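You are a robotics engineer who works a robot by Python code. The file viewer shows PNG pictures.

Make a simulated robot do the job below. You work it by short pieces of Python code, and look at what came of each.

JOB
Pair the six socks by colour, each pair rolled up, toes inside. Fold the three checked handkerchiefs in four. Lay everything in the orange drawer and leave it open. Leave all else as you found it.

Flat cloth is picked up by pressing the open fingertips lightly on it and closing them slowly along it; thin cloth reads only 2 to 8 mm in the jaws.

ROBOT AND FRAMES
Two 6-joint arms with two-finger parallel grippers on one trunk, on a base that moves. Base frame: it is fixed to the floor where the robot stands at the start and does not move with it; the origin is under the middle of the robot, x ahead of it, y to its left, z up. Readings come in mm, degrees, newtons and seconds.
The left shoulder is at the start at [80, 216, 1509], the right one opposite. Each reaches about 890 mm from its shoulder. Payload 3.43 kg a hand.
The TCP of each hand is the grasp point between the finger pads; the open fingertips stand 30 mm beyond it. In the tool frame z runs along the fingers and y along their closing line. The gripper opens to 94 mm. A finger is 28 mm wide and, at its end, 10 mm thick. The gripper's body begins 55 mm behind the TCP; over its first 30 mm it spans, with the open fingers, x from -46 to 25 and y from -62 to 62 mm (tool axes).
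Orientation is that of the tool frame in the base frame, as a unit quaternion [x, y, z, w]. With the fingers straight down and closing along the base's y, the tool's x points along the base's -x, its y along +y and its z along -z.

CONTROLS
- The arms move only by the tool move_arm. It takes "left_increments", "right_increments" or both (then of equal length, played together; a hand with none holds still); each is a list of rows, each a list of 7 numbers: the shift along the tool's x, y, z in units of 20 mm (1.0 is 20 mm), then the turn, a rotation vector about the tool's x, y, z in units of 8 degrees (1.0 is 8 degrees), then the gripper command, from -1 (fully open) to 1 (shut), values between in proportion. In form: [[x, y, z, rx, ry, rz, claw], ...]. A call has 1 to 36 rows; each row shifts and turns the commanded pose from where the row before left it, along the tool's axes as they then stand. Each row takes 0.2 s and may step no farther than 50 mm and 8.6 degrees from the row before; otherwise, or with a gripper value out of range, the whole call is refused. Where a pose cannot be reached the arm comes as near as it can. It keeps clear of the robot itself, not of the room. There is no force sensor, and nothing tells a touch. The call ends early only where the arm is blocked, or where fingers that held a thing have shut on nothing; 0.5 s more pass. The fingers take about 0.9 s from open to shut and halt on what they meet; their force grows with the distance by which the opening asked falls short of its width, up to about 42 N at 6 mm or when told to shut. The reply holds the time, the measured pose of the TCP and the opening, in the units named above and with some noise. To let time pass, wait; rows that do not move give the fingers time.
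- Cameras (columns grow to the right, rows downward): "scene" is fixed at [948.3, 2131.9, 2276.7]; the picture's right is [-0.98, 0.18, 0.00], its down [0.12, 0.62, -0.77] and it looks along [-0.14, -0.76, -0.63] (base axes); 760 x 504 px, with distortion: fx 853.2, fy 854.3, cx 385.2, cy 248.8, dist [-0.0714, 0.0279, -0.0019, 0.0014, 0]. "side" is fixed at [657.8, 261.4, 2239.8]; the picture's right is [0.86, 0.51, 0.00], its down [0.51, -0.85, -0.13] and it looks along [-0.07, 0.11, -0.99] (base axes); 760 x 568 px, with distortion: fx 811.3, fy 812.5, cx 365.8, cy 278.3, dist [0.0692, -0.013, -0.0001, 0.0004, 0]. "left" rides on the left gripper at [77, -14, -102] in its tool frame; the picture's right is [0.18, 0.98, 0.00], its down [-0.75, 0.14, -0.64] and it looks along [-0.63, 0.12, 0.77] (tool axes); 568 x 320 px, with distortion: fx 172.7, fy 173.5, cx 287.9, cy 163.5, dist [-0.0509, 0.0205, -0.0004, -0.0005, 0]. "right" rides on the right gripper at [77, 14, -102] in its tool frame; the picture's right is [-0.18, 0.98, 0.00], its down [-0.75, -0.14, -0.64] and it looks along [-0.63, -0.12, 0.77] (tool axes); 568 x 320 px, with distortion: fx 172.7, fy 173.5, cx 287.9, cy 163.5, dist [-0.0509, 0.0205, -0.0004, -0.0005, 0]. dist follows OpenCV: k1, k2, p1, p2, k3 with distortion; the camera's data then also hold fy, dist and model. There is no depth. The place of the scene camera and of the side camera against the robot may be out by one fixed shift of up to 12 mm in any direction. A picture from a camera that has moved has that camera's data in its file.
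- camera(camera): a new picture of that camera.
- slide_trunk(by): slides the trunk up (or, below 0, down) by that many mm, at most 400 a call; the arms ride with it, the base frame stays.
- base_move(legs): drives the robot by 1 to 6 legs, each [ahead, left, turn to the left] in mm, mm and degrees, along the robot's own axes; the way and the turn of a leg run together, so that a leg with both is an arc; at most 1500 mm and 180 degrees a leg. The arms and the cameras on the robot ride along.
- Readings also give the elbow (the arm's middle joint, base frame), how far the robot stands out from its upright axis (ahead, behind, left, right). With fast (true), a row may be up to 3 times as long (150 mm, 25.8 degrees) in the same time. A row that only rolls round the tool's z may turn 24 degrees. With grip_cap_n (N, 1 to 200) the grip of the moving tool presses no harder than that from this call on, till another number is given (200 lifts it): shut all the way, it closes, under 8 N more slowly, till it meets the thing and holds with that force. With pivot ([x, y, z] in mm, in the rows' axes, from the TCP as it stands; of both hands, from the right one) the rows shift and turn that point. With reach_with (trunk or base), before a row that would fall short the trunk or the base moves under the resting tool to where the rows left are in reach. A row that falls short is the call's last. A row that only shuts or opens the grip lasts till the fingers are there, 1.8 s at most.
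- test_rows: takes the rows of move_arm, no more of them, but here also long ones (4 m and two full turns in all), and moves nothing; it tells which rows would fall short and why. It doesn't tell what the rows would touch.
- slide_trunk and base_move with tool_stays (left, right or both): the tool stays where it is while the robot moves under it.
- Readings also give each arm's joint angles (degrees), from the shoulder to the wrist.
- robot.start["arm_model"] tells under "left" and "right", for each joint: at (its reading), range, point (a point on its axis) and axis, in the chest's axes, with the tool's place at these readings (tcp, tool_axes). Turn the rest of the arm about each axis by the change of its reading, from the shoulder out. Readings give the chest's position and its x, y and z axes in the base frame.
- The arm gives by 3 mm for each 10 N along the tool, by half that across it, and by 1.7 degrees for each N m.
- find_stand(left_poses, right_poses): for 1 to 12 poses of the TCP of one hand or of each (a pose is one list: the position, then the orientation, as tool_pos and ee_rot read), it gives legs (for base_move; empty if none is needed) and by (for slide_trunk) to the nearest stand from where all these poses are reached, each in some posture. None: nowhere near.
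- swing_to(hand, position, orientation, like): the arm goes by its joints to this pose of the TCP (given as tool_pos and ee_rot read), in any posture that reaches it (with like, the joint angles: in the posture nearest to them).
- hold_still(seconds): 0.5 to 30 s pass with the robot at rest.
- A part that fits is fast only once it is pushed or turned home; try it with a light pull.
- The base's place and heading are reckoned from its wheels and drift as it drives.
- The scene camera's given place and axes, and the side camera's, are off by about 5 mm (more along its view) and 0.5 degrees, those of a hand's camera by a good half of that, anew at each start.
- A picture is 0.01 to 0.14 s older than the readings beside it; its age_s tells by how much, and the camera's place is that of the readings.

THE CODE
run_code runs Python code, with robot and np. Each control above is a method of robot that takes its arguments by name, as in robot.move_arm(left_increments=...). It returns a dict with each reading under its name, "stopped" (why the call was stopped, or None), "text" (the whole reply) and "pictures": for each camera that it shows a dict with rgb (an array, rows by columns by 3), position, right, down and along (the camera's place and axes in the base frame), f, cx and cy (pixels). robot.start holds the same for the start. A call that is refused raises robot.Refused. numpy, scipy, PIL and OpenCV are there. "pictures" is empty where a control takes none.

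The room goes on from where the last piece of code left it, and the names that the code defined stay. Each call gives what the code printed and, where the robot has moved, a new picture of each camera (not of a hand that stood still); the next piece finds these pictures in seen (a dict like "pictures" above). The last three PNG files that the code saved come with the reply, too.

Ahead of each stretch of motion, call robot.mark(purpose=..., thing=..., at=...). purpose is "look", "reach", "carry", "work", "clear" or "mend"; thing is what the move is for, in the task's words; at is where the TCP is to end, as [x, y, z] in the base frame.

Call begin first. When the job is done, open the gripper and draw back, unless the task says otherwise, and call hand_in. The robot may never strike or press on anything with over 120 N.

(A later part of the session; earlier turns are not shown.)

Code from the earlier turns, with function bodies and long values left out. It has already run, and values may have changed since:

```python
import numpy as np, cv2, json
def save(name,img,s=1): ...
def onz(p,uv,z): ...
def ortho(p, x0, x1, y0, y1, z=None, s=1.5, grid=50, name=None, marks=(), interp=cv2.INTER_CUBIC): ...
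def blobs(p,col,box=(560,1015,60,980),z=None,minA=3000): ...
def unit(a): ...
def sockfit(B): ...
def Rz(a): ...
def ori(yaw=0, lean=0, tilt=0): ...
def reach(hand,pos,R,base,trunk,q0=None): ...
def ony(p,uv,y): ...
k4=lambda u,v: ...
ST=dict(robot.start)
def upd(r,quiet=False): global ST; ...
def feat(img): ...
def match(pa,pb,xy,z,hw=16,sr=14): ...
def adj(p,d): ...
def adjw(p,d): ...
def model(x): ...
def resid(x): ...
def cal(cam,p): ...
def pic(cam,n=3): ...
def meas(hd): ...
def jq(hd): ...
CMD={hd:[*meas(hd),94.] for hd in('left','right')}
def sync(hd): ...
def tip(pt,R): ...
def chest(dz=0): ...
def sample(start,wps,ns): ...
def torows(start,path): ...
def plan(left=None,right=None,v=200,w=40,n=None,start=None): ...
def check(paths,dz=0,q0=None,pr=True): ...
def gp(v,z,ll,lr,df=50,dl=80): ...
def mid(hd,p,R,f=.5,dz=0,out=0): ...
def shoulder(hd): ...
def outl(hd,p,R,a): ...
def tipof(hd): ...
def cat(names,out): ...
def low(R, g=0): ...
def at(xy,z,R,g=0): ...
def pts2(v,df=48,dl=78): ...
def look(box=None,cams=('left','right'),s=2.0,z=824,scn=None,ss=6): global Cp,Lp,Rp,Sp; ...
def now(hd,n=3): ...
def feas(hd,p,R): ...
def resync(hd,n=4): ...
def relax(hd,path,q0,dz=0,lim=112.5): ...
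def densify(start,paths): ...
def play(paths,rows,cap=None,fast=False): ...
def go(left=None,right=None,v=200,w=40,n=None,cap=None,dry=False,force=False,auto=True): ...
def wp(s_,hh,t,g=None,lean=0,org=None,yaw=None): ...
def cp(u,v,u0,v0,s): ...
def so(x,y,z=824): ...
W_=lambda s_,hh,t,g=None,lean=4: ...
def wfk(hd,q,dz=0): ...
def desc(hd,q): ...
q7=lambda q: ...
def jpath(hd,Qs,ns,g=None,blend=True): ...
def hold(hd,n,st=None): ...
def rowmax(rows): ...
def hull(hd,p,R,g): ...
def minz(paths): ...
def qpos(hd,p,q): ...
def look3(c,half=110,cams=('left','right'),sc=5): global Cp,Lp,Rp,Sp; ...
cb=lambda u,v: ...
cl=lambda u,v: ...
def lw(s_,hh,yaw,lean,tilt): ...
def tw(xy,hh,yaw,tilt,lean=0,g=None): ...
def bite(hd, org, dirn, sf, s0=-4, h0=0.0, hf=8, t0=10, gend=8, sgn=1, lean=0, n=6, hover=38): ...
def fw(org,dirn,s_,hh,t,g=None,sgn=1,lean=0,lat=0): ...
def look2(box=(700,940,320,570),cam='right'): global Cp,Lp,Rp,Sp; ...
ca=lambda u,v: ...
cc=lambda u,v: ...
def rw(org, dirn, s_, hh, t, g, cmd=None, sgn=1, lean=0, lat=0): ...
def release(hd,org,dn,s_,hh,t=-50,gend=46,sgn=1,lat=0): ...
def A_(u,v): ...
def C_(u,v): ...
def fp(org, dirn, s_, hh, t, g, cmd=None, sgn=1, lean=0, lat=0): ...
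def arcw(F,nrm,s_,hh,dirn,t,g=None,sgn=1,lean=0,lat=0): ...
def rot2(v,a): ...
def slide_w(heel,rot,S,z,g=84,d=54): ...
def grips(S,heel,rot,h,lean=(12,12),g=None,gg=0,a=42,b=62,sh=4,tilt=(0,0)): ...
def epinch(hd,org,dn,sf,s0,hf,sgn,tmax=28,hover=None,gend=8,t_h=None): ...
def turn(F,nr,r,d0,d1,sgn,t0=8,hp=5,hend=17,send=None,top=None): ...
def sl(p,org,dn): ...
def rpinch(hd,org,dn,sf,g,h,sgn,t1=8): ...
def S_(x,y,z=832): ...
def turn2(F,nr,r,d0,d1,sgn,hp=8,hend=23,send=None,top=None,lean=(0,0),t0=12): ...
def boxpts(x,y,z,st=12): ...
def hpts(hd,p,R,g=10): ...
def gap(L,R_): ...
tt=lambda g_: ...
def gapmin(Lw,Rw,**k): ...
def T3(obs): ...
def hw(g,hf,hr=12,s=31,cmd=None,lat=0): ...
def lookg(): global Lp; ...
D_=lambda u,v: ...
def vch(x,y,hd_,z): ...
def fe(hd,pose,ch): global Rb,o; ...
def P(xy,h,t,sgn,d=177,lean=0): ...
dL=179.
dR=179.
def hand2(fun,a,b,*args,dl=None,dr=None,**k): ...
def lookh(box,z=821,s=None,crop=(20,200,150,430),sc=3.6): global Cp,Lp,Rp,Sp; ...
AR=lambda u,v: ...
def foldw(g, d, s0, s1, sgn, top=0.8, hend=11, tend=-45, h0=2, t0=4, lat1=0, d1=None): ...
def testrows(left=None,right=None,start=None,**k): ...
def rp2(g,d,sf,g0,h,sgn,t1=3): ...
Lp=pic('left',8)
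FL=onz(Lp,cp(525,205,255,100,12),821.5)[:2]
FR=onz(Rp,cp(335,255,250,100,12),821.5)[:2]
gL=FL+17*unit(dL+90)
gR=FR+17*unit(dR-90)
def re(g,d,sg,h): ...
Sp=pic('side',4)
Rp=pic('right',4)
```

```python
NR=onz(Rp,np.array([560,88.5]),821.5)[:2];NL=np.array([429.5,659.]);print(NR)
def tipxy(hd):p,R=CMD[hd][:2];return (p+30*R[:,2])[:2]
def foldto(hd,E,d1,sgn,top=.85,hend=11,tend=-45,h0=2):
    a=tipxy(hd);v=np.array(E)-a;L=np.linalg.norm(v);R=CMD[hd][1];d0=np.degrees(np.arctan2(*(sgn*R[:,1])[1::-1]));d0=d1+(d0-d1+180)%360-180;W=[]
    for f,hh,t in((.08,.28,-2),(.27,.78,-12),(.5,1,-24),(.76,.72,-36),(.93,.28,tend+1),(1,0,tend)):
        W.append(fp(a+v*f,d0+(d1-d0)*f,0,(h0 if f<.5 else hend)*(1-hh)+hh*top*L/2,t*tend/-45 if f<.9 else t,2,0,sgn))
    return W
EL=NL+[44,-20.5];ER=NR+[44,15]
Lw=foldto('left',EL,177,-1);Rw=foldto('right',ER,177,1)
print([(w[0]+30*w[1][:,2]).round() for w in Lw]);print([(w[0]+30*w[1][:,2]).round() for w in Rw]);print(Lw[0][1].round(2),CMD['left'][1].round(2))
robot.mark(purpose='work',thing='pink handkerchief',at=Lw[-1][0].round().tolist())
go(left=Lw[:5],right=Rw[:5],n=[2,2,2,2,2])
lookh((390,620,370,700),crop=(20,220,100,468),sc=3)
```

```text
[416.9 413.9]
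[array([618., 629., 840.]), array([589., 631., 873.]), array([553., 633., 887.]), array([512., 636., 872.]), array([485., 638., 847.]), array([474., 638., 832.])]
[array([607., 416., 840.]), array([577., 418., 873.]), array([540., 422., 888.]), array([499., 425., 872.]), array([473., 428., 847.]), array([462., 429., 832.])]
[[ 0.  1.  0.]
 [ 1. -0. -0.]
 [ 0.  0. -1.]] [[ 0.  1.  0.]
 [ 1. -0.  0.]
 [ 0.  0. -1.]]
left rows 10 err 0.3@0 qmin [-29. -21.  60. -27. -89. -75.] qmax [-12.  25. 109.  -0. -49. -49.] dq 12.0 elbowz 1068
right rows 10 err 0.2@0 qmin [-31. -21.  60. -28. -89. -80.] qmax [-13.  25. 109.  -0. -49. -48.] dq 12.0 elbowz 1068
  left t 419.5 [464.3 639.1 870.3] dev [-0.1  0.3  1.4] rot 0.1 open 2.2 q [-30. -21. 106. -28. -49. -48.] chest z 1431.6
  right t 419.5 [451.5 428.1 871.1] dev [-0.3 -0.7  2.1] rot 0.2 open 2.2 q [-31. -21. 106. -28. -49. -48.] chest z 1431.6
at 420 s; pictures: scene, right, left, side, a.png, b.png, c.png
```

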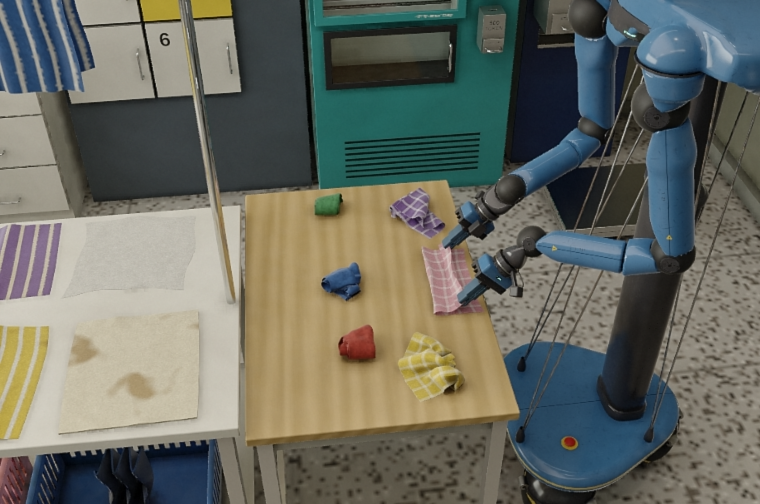

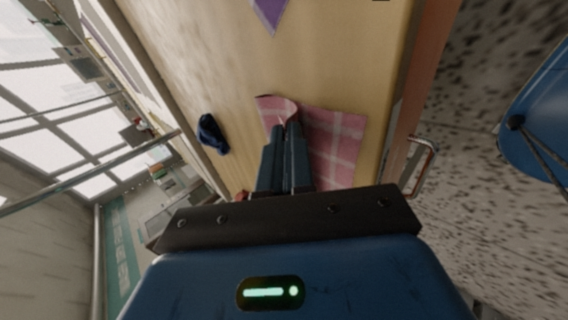

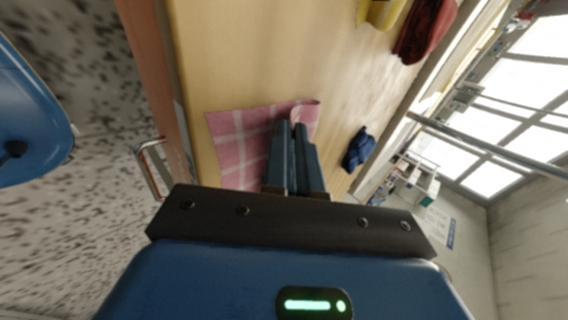

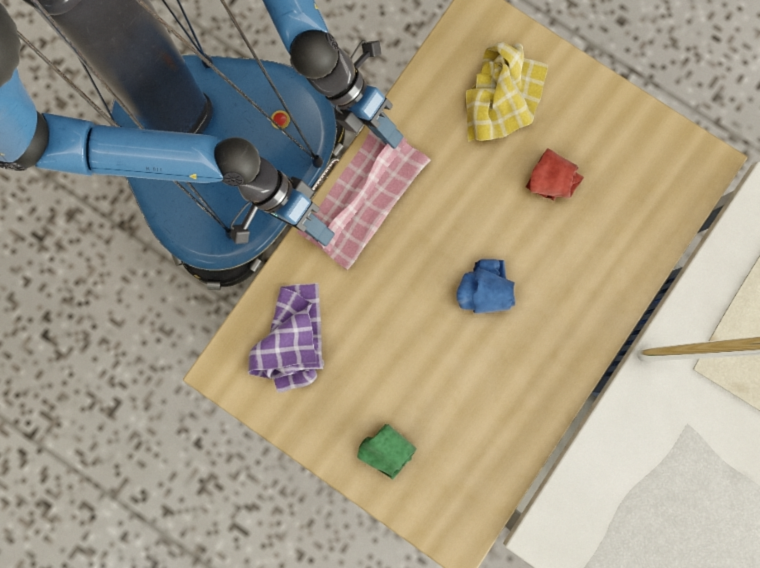

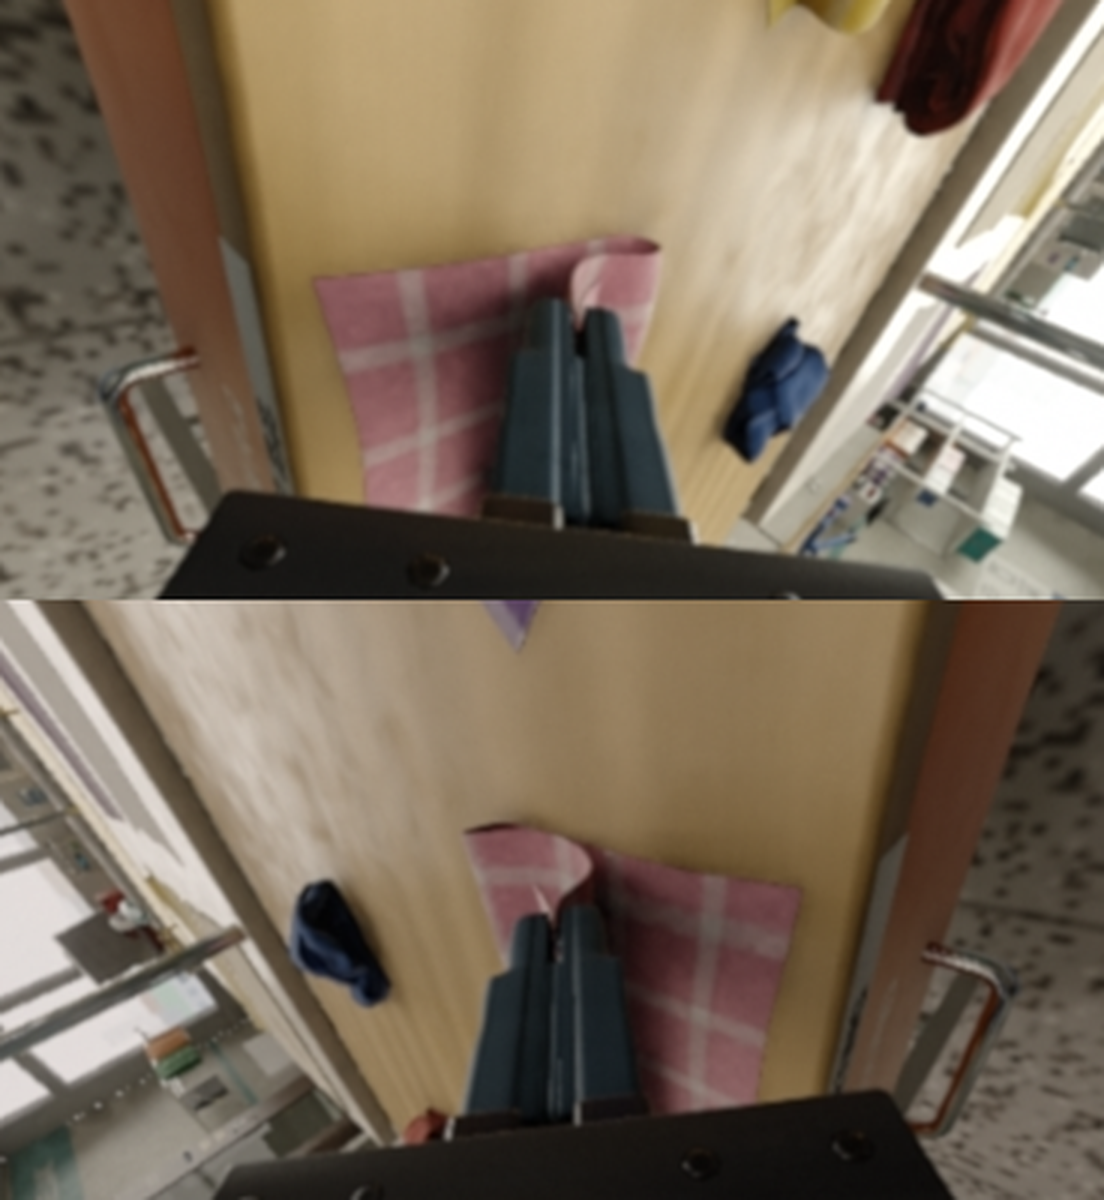

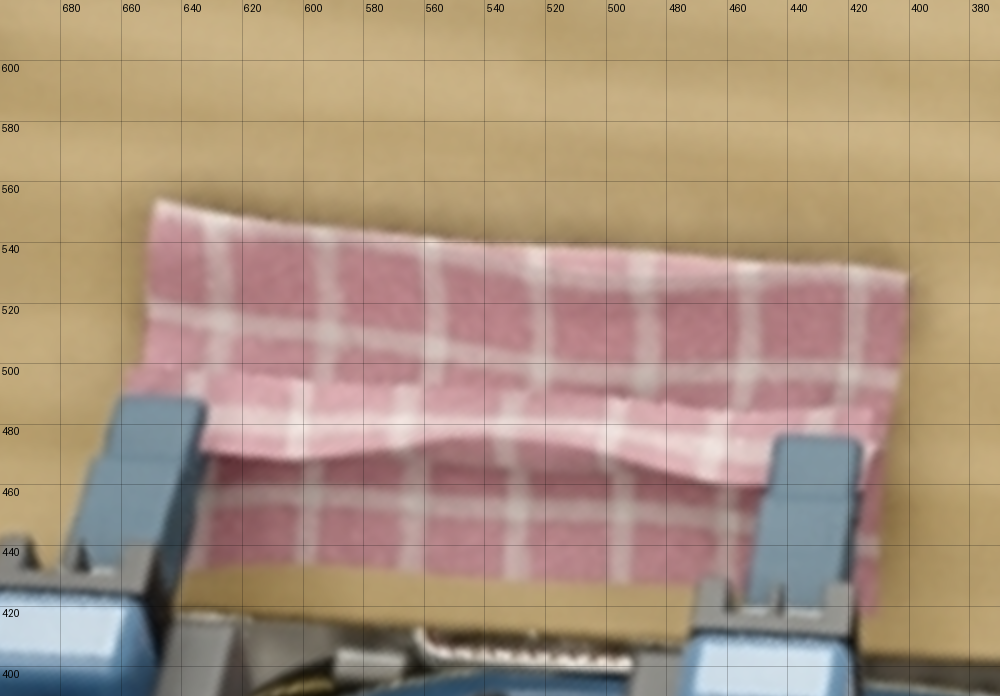

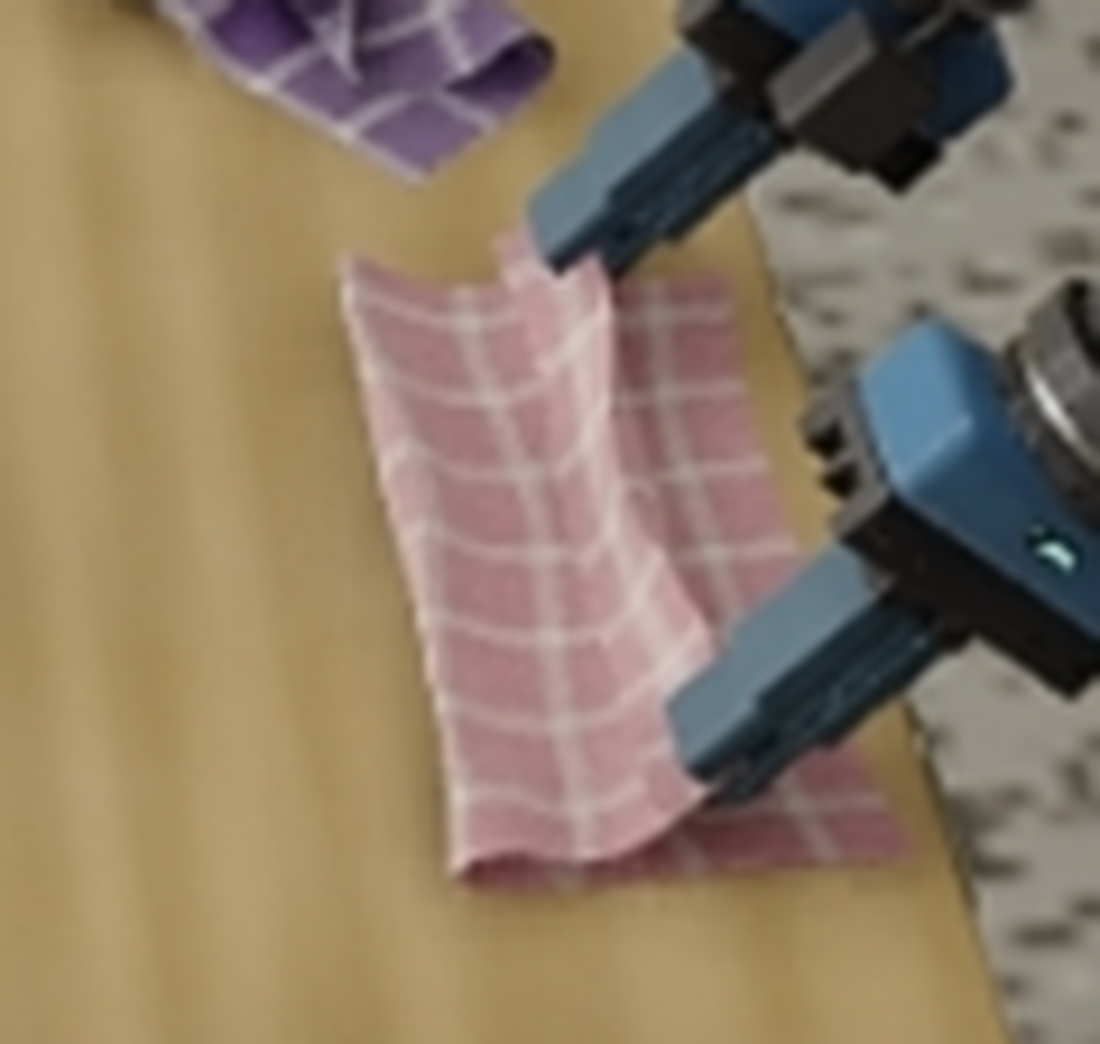

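```python
EL2=EL+[1,0];ER2=ER+[5,-2]
go(left=[fp(EL2,177,0,11,-45,2,0,-1)],right=[fp(ER2,177,0,11,-45,2,0,1)],n=[2])
robot.mark(purpose='clear',thing='pink handkerchief',at=[440,638,872])
def rel(E,d,sg):return [fp(E,d,2,10.5,-45,14,18,sg),fp(E,d,7,10.5,-45,30,34,sg),fp(E,d,16,11,-44,40,None,sg)]
go(left=rel(EL2,177,-1),right=rel(ER2,177,1),n=[1,1,2])
lookh((390,620,370,700),crop=(50,200,170,400),sc=4.5)
```

```text
left rows 2 err 0.3@1 qmin [-31. -22. 103. -31. -47. -46.] qmax [-30. -22. 105. -29. -45. -44.] dq 3.0 elbowz 1081
right rows 2 err 0.3@0 qmin [-32. -21. 103. -31. -47. -46.] qmax [-31. -21. 104. -29. -46. -44.] dq 2.0 elbowz 1080
  left t 420.7 [454.5 639.9 854.2] dev [0.5 0.3 1.3] rot 0.2 open 2.2 q [-31. -22. 104. -31. -46. -44.] chest z 1431.6
  right t 420.7 [444.8 427.  855.5] dev [-0.6 -0.9  2.6] rot 0.2 open 2.2 q [-32. -22. 104. -31. -46. -44.] chest z 1431.6
left rows 4 err 0.1@1 qmin [-31. -23. 104. -31. -48. -46.] qmax [-31. -22. 107. -29. -46. -45.] dq 1.0 elbowz 1082
right rows 4 err 0.1@1 qmin [-32. -22. 103. -31. -49. -46.] qmax [-32. -21. 106. -29. -46. -44.] dq 1.0 elbowz 1080
  left t 422.0 [452.6 640.1 867.1] dev [0.5 0.4 0.6] rot 0.2 open 39.6 q [-31. -23. 107. -29. -49. -46.] chest z 1431.6
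  right t 422.0 [442.8 426.4 868.6] dev [-0.7 -1.6  2.1] rot 0.2 open 40.4 q [-32. -22. 107. -28. -49. -47.] chest z 1431.6
at 422 s; pictures: scene, right, left, side, a.png, b.png, c.png
```

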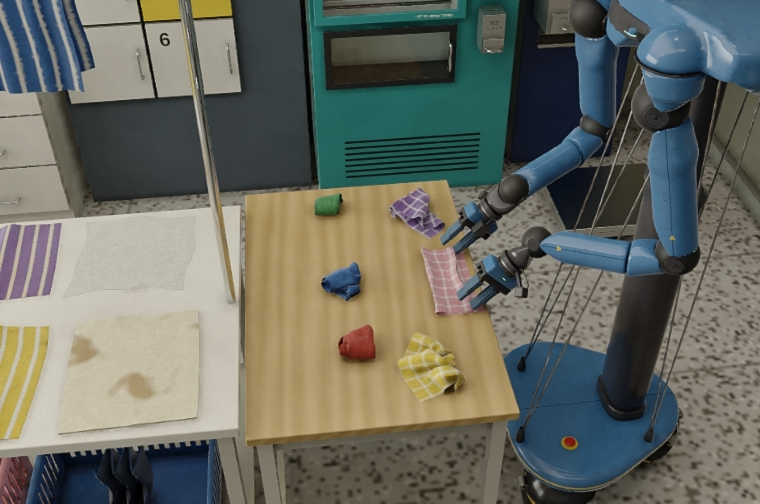

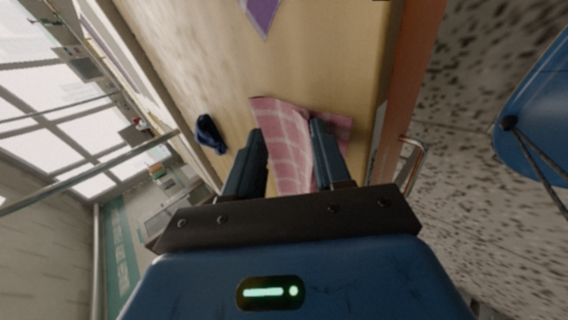

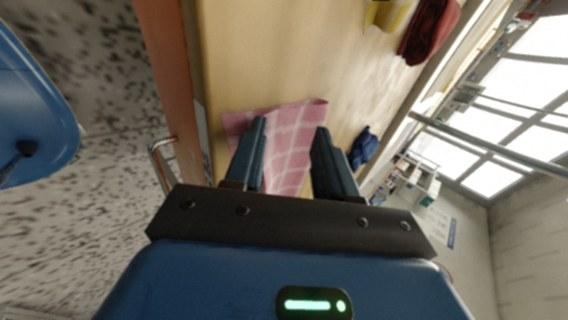

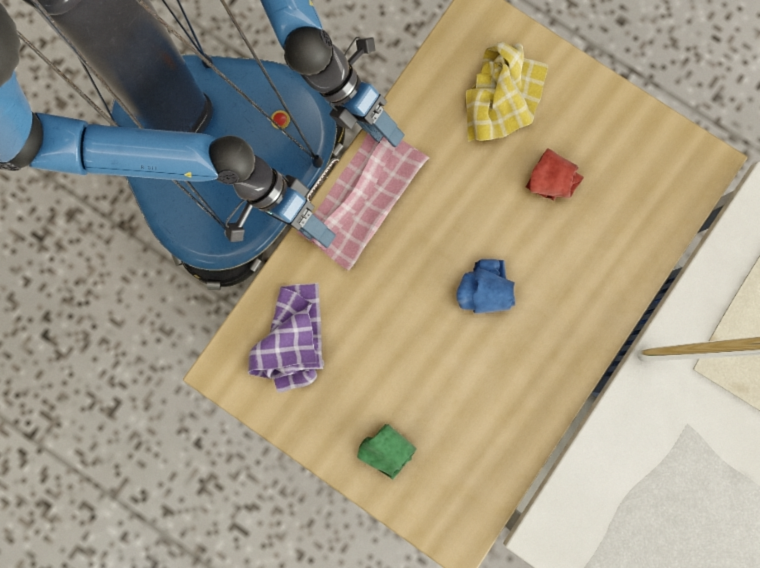

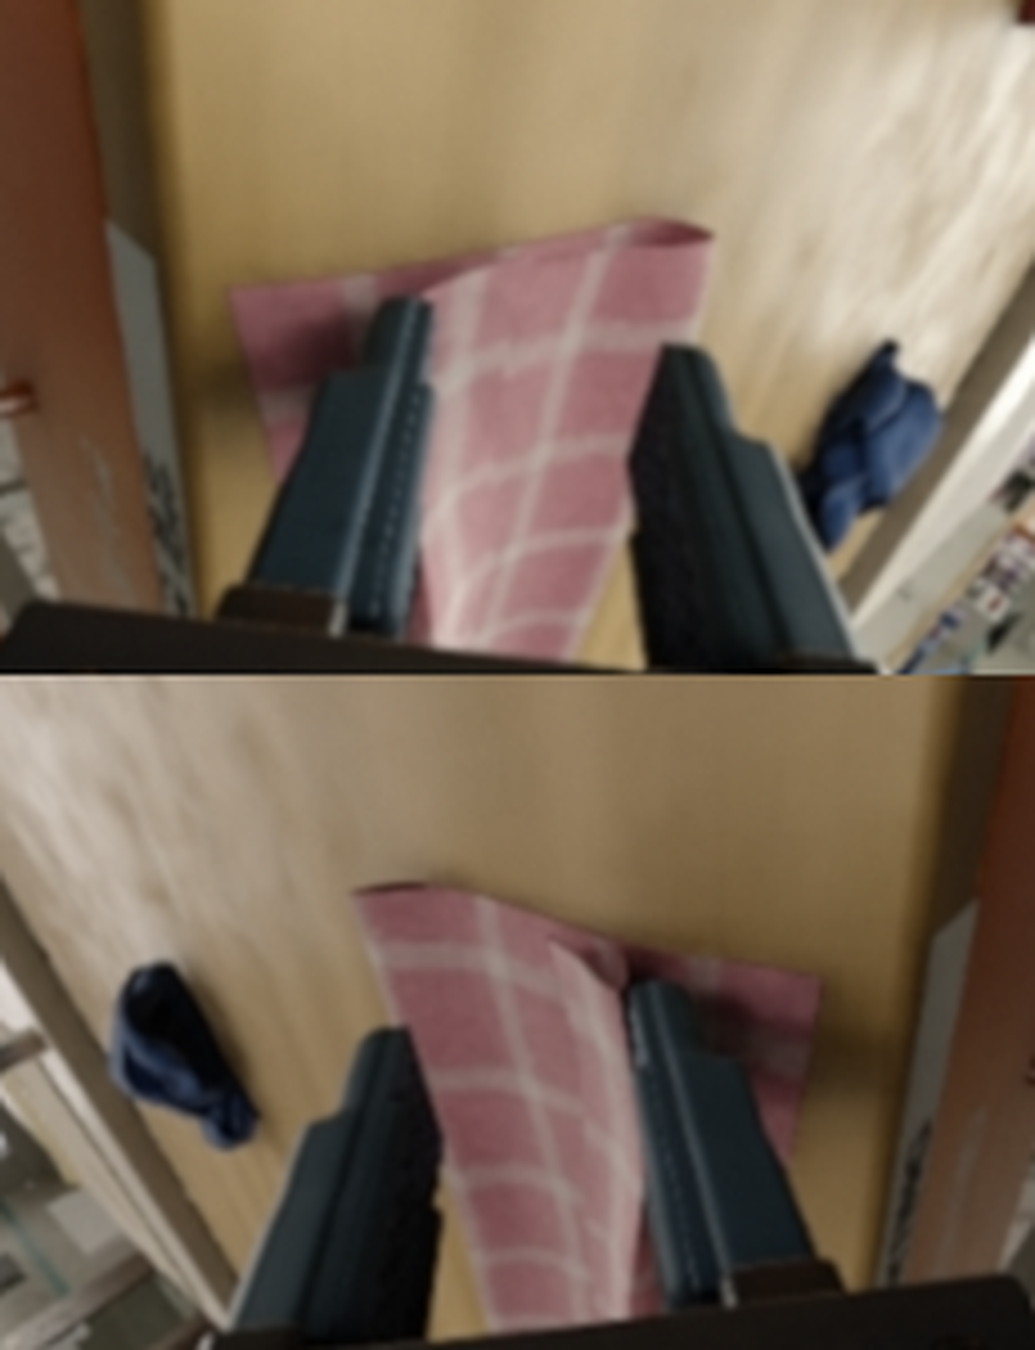

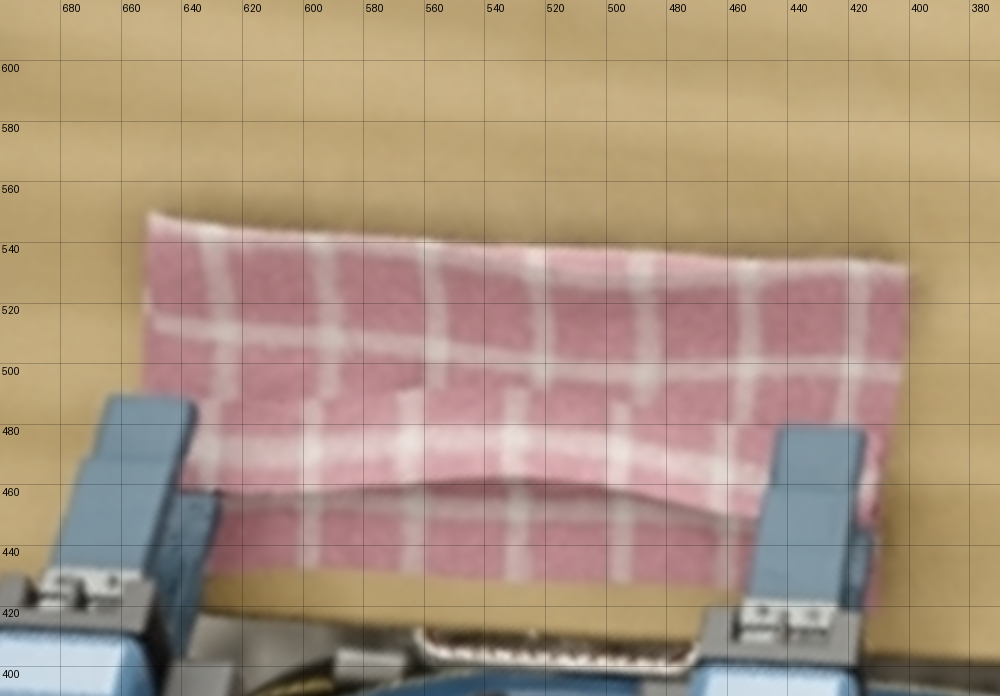

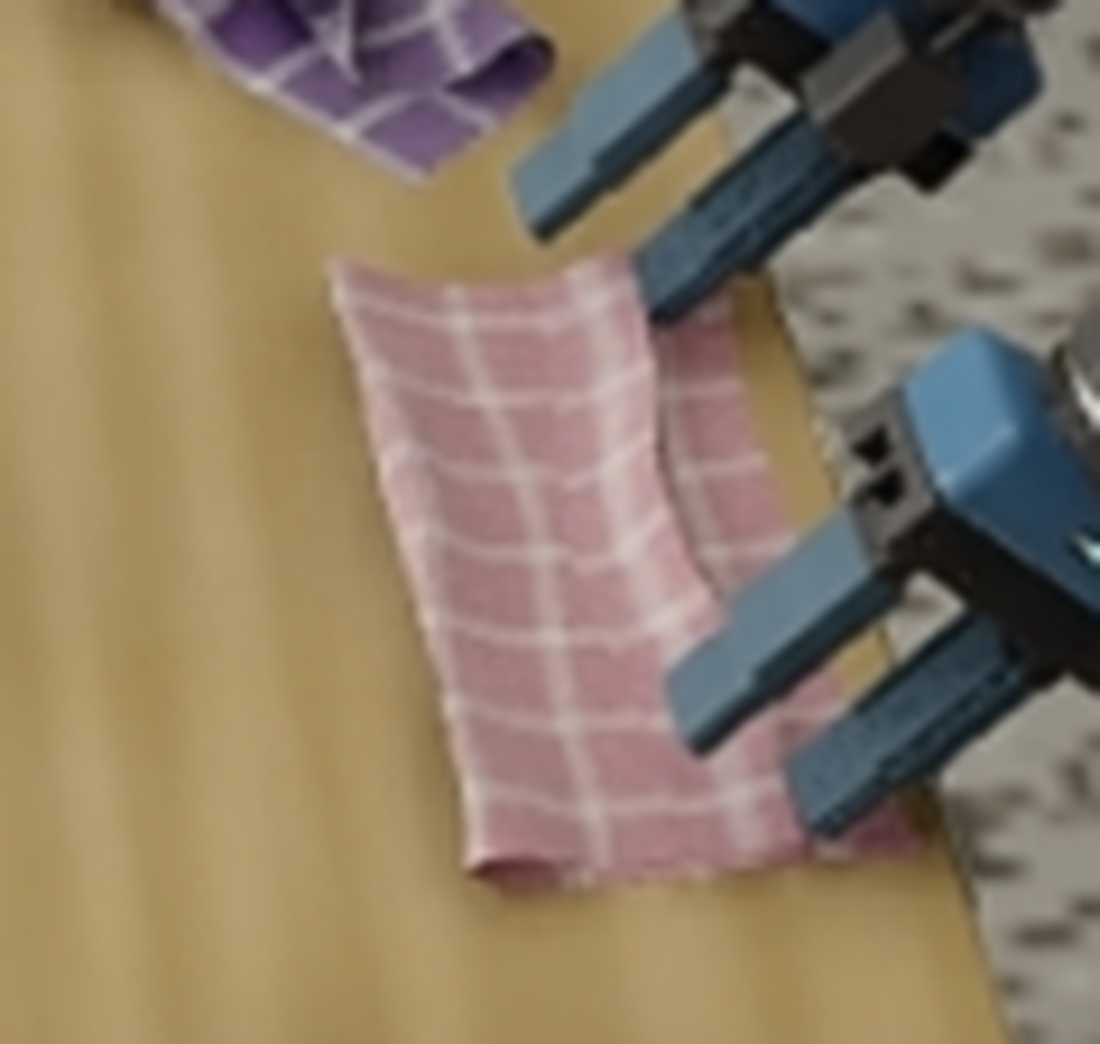

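```python
robot.mark(purpose='work',thing='pink handkerchief',at=[507,610,850])
oL=np.array([520,610.]);oR=np.array([514,450.])
def sm_in(E,o_,sg):return [fp(E,177,19,26,-36,34,None,sg),rw(o_,177,14,38,-14,22,None,sg),rw(o_,177,5,16,.8,16,None,sg),rw(o_,177,5,.2,.8,16,None,sg)]
Lw=sm_in(EL2,oL,-1);Rw=sm_in(ER2,oR,1);print(gapmin(Lw,Rw,n=[2,3,2,2]))
go(left=Lw,right=Rw,n=[2,3,2,2])
for hd,sg in(('left',-1),('right',1)):
    p,R=now(hd,8);print(hd,p.round(2),'tilt %.2f lean %.2f'%(np.degrees(np.arcsin(sg*R[2,1])),np.degrees(np.arcsin(R[2,0]))))
lookh((390,620,370,700),crop=(50,200,170,400),sc=4.5)
```

```text
[120. 120. 107.  82.  68.  68.  68.  68.  68.]
left rows 9 err 0.2@7 qmin [-30. -22.  85. -23. -96. -71.] qmax [-19.   7. 111.   0. -54. -52.] dq 10.0 elbowz 1068
right rows 9 err 0.2@7 qmin [-30. -21.  84. -24. -96. -70.] qmax [-20.   8. 111.   0. -54. -52.] dq 10.0 elbowz 1068
  left t 424.4 [508.3 611.8 852.3] dev [0.9 1.1 2. ] rot 0.1 open 15.6 q [-19.   7.  86.   0. -94. -71.] chest z 1431.7
  right t 424.4 [500.7 449.8 852.8] dev [-0.7 -0.9  2.5] rot 0.1 open 16.3 q [-20.   8.  85.   0. -94. -70.] chest z 1431.7
left [507.6 611.7 851.9] tilt 0.86 lean -0.13
right [500.5 450.3 852. ] tilt 0.75 lean 0.01
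at 424 s; pictures: scene, right, left, side, a.png, b.png, c.png
```

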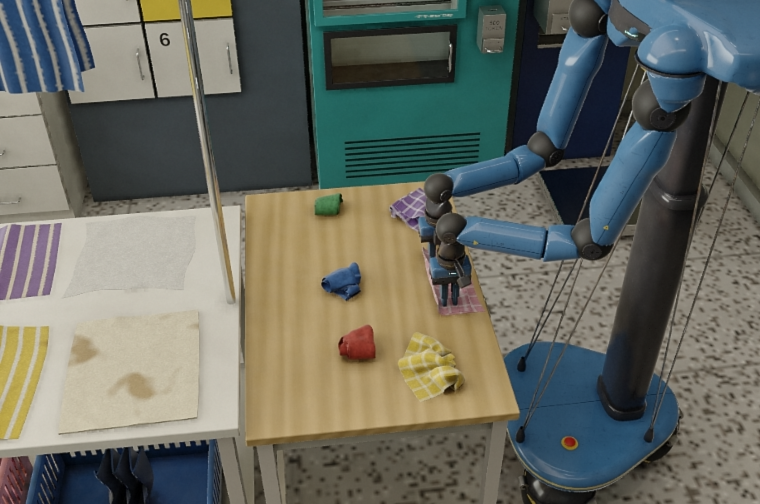

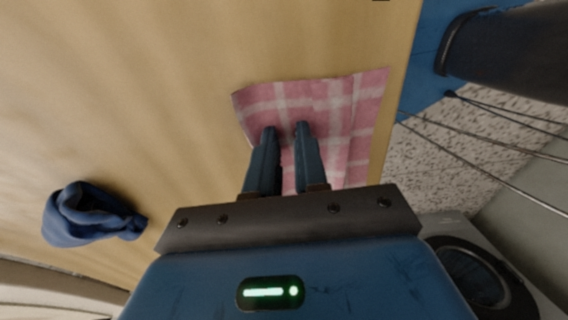

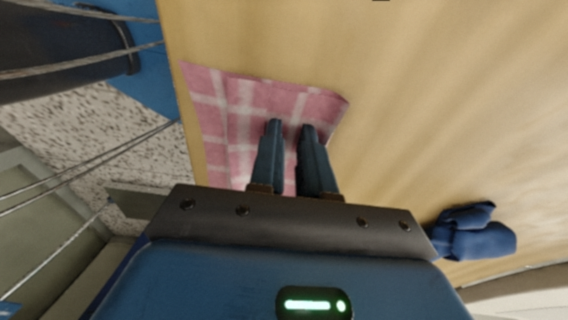

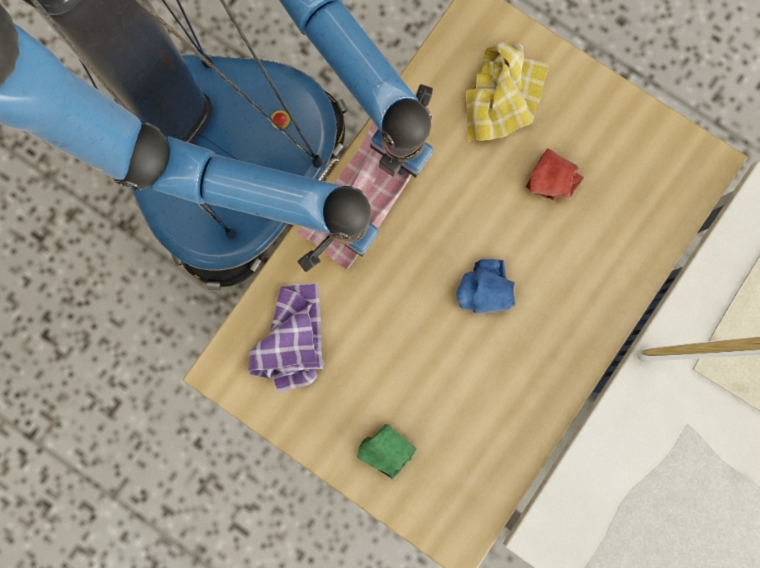

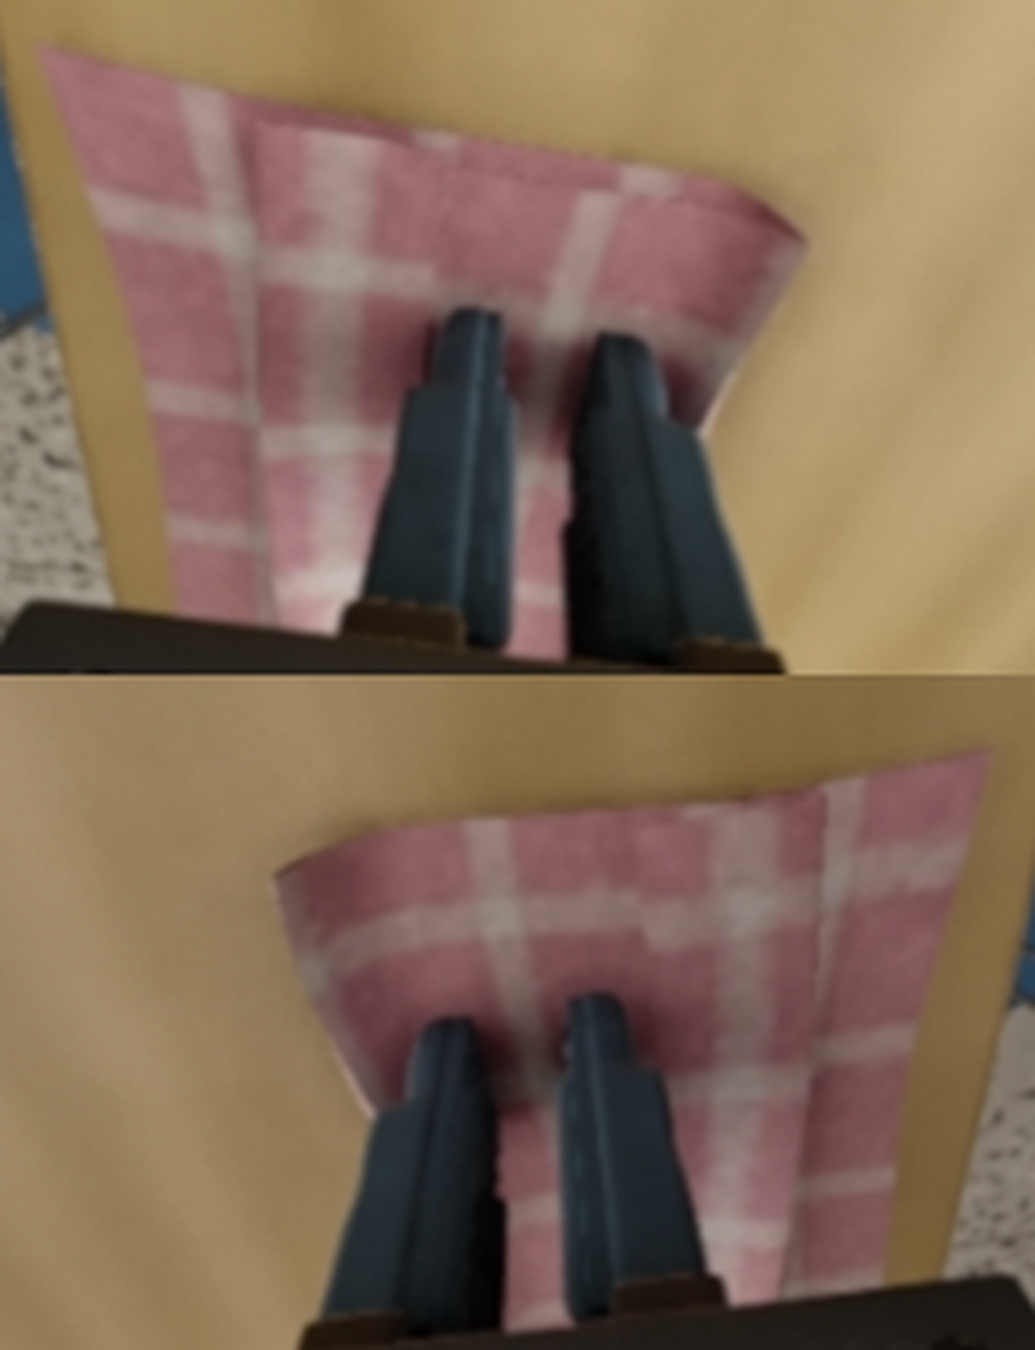

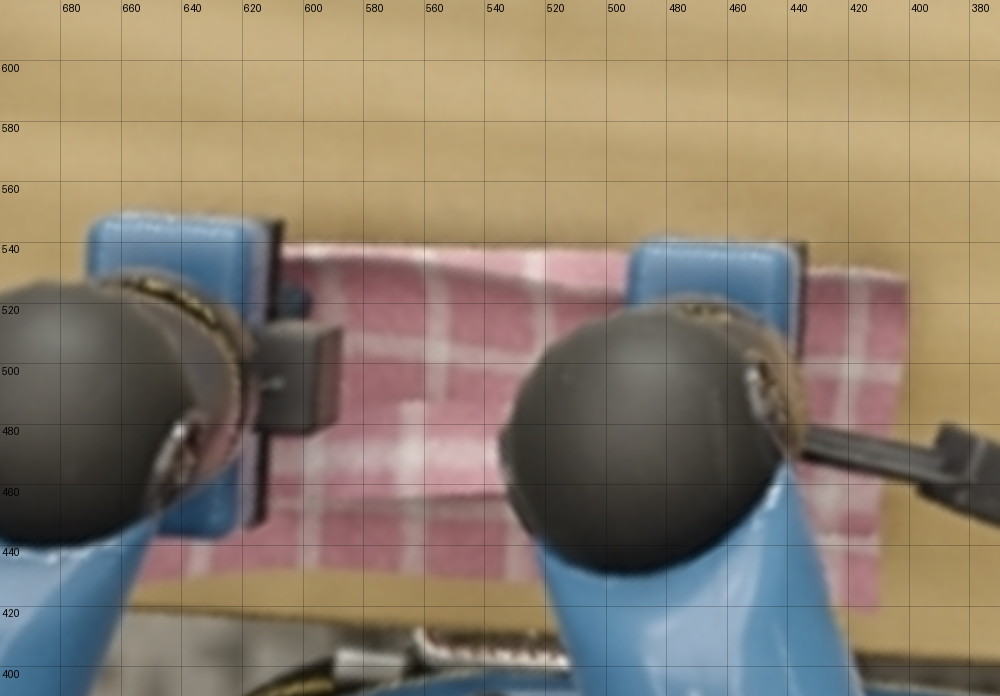

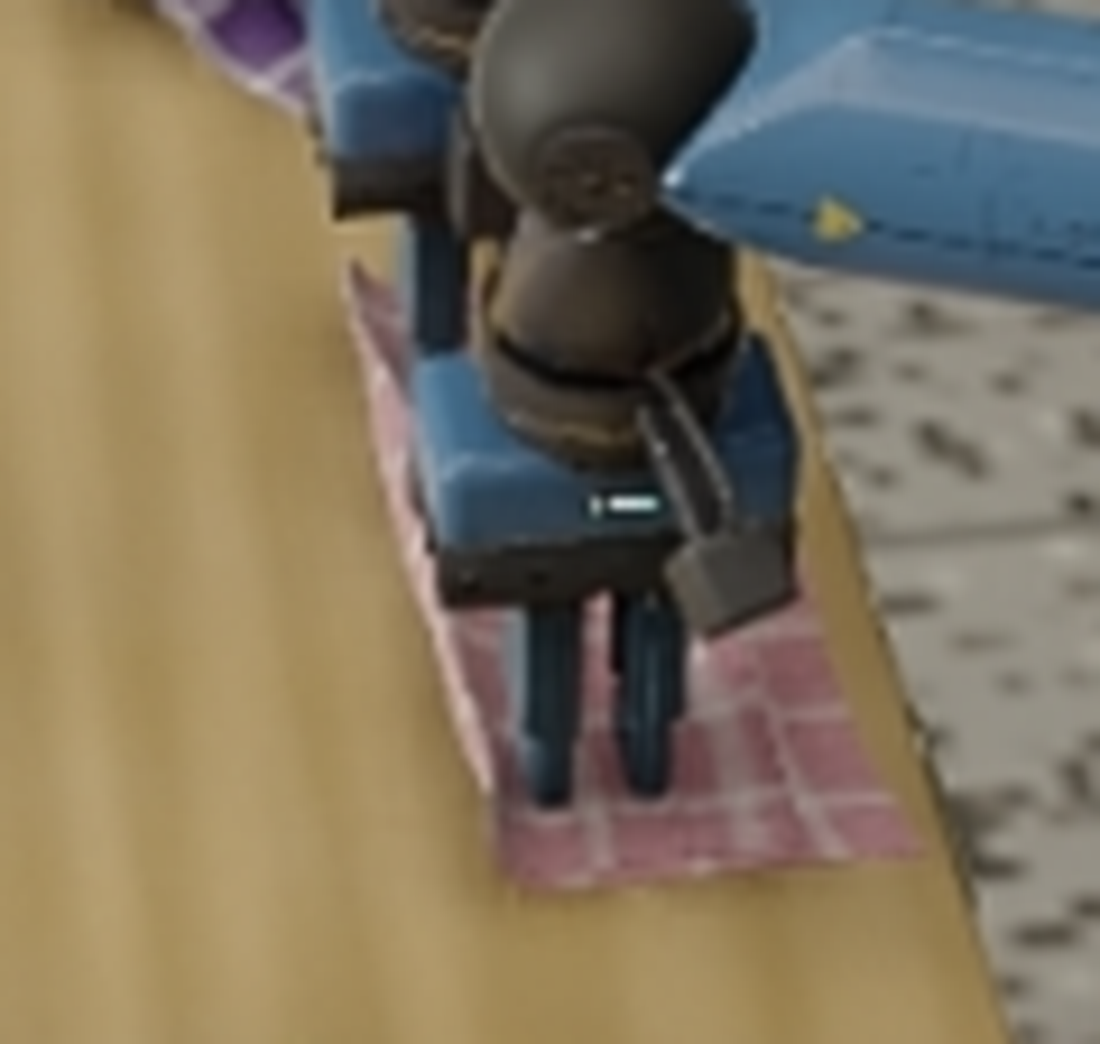

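```python
def smooth(o_,d,sg,gs,h,ts,lead=10,back=0):
    return [rw(o_,d,5-back*(g-16)/74,h,t,g,min(g+lead,gs[-1]),sg) for g,t in zip(gs,ts)]
gs=[20,30,40,50];ts=[.7,.55,.45,.4]
go(left=smooth(oL,177,-1,gs,-.6,ts,back=6),right=smooth(oR,177,1,gs,-.6,ts,back=6),n=[1]*4)
lookh((390,620,370,700),crop=(50,200,170,400),sc=4.5)
```

```text
left rows 4 err 0.0@1 qmin [-20.   5.  86.   0. -94. -70.] qmax [-19.   7.  88.   0. -93. -70.] dq 1.0 elbowz 1074
right rows 4 err 0.0@1 qmin [-21.   6.  85.   0. -93. -70.] qmax [-20.   8.  87.   0. -93. -69.] dq 1.0 elbowz 1075
  left t 425.6 [493.9 611.9 852.1] dev [0.9 0.5 2.5] rot 0.4 open 49.6 q [-20.   5.  89.   0. -94. -70.] chest z 1431.6
  right t 425.6 [487.  450.5 852.2] dev [-0.  -0.9  2.6] rot 0.2 open 50.2 q [-21.   6.  88.   0. -94. -70.] chest z 1431.6
at 426 s; pictures: scene, right, left, side, a.png, b.png, c.png
```

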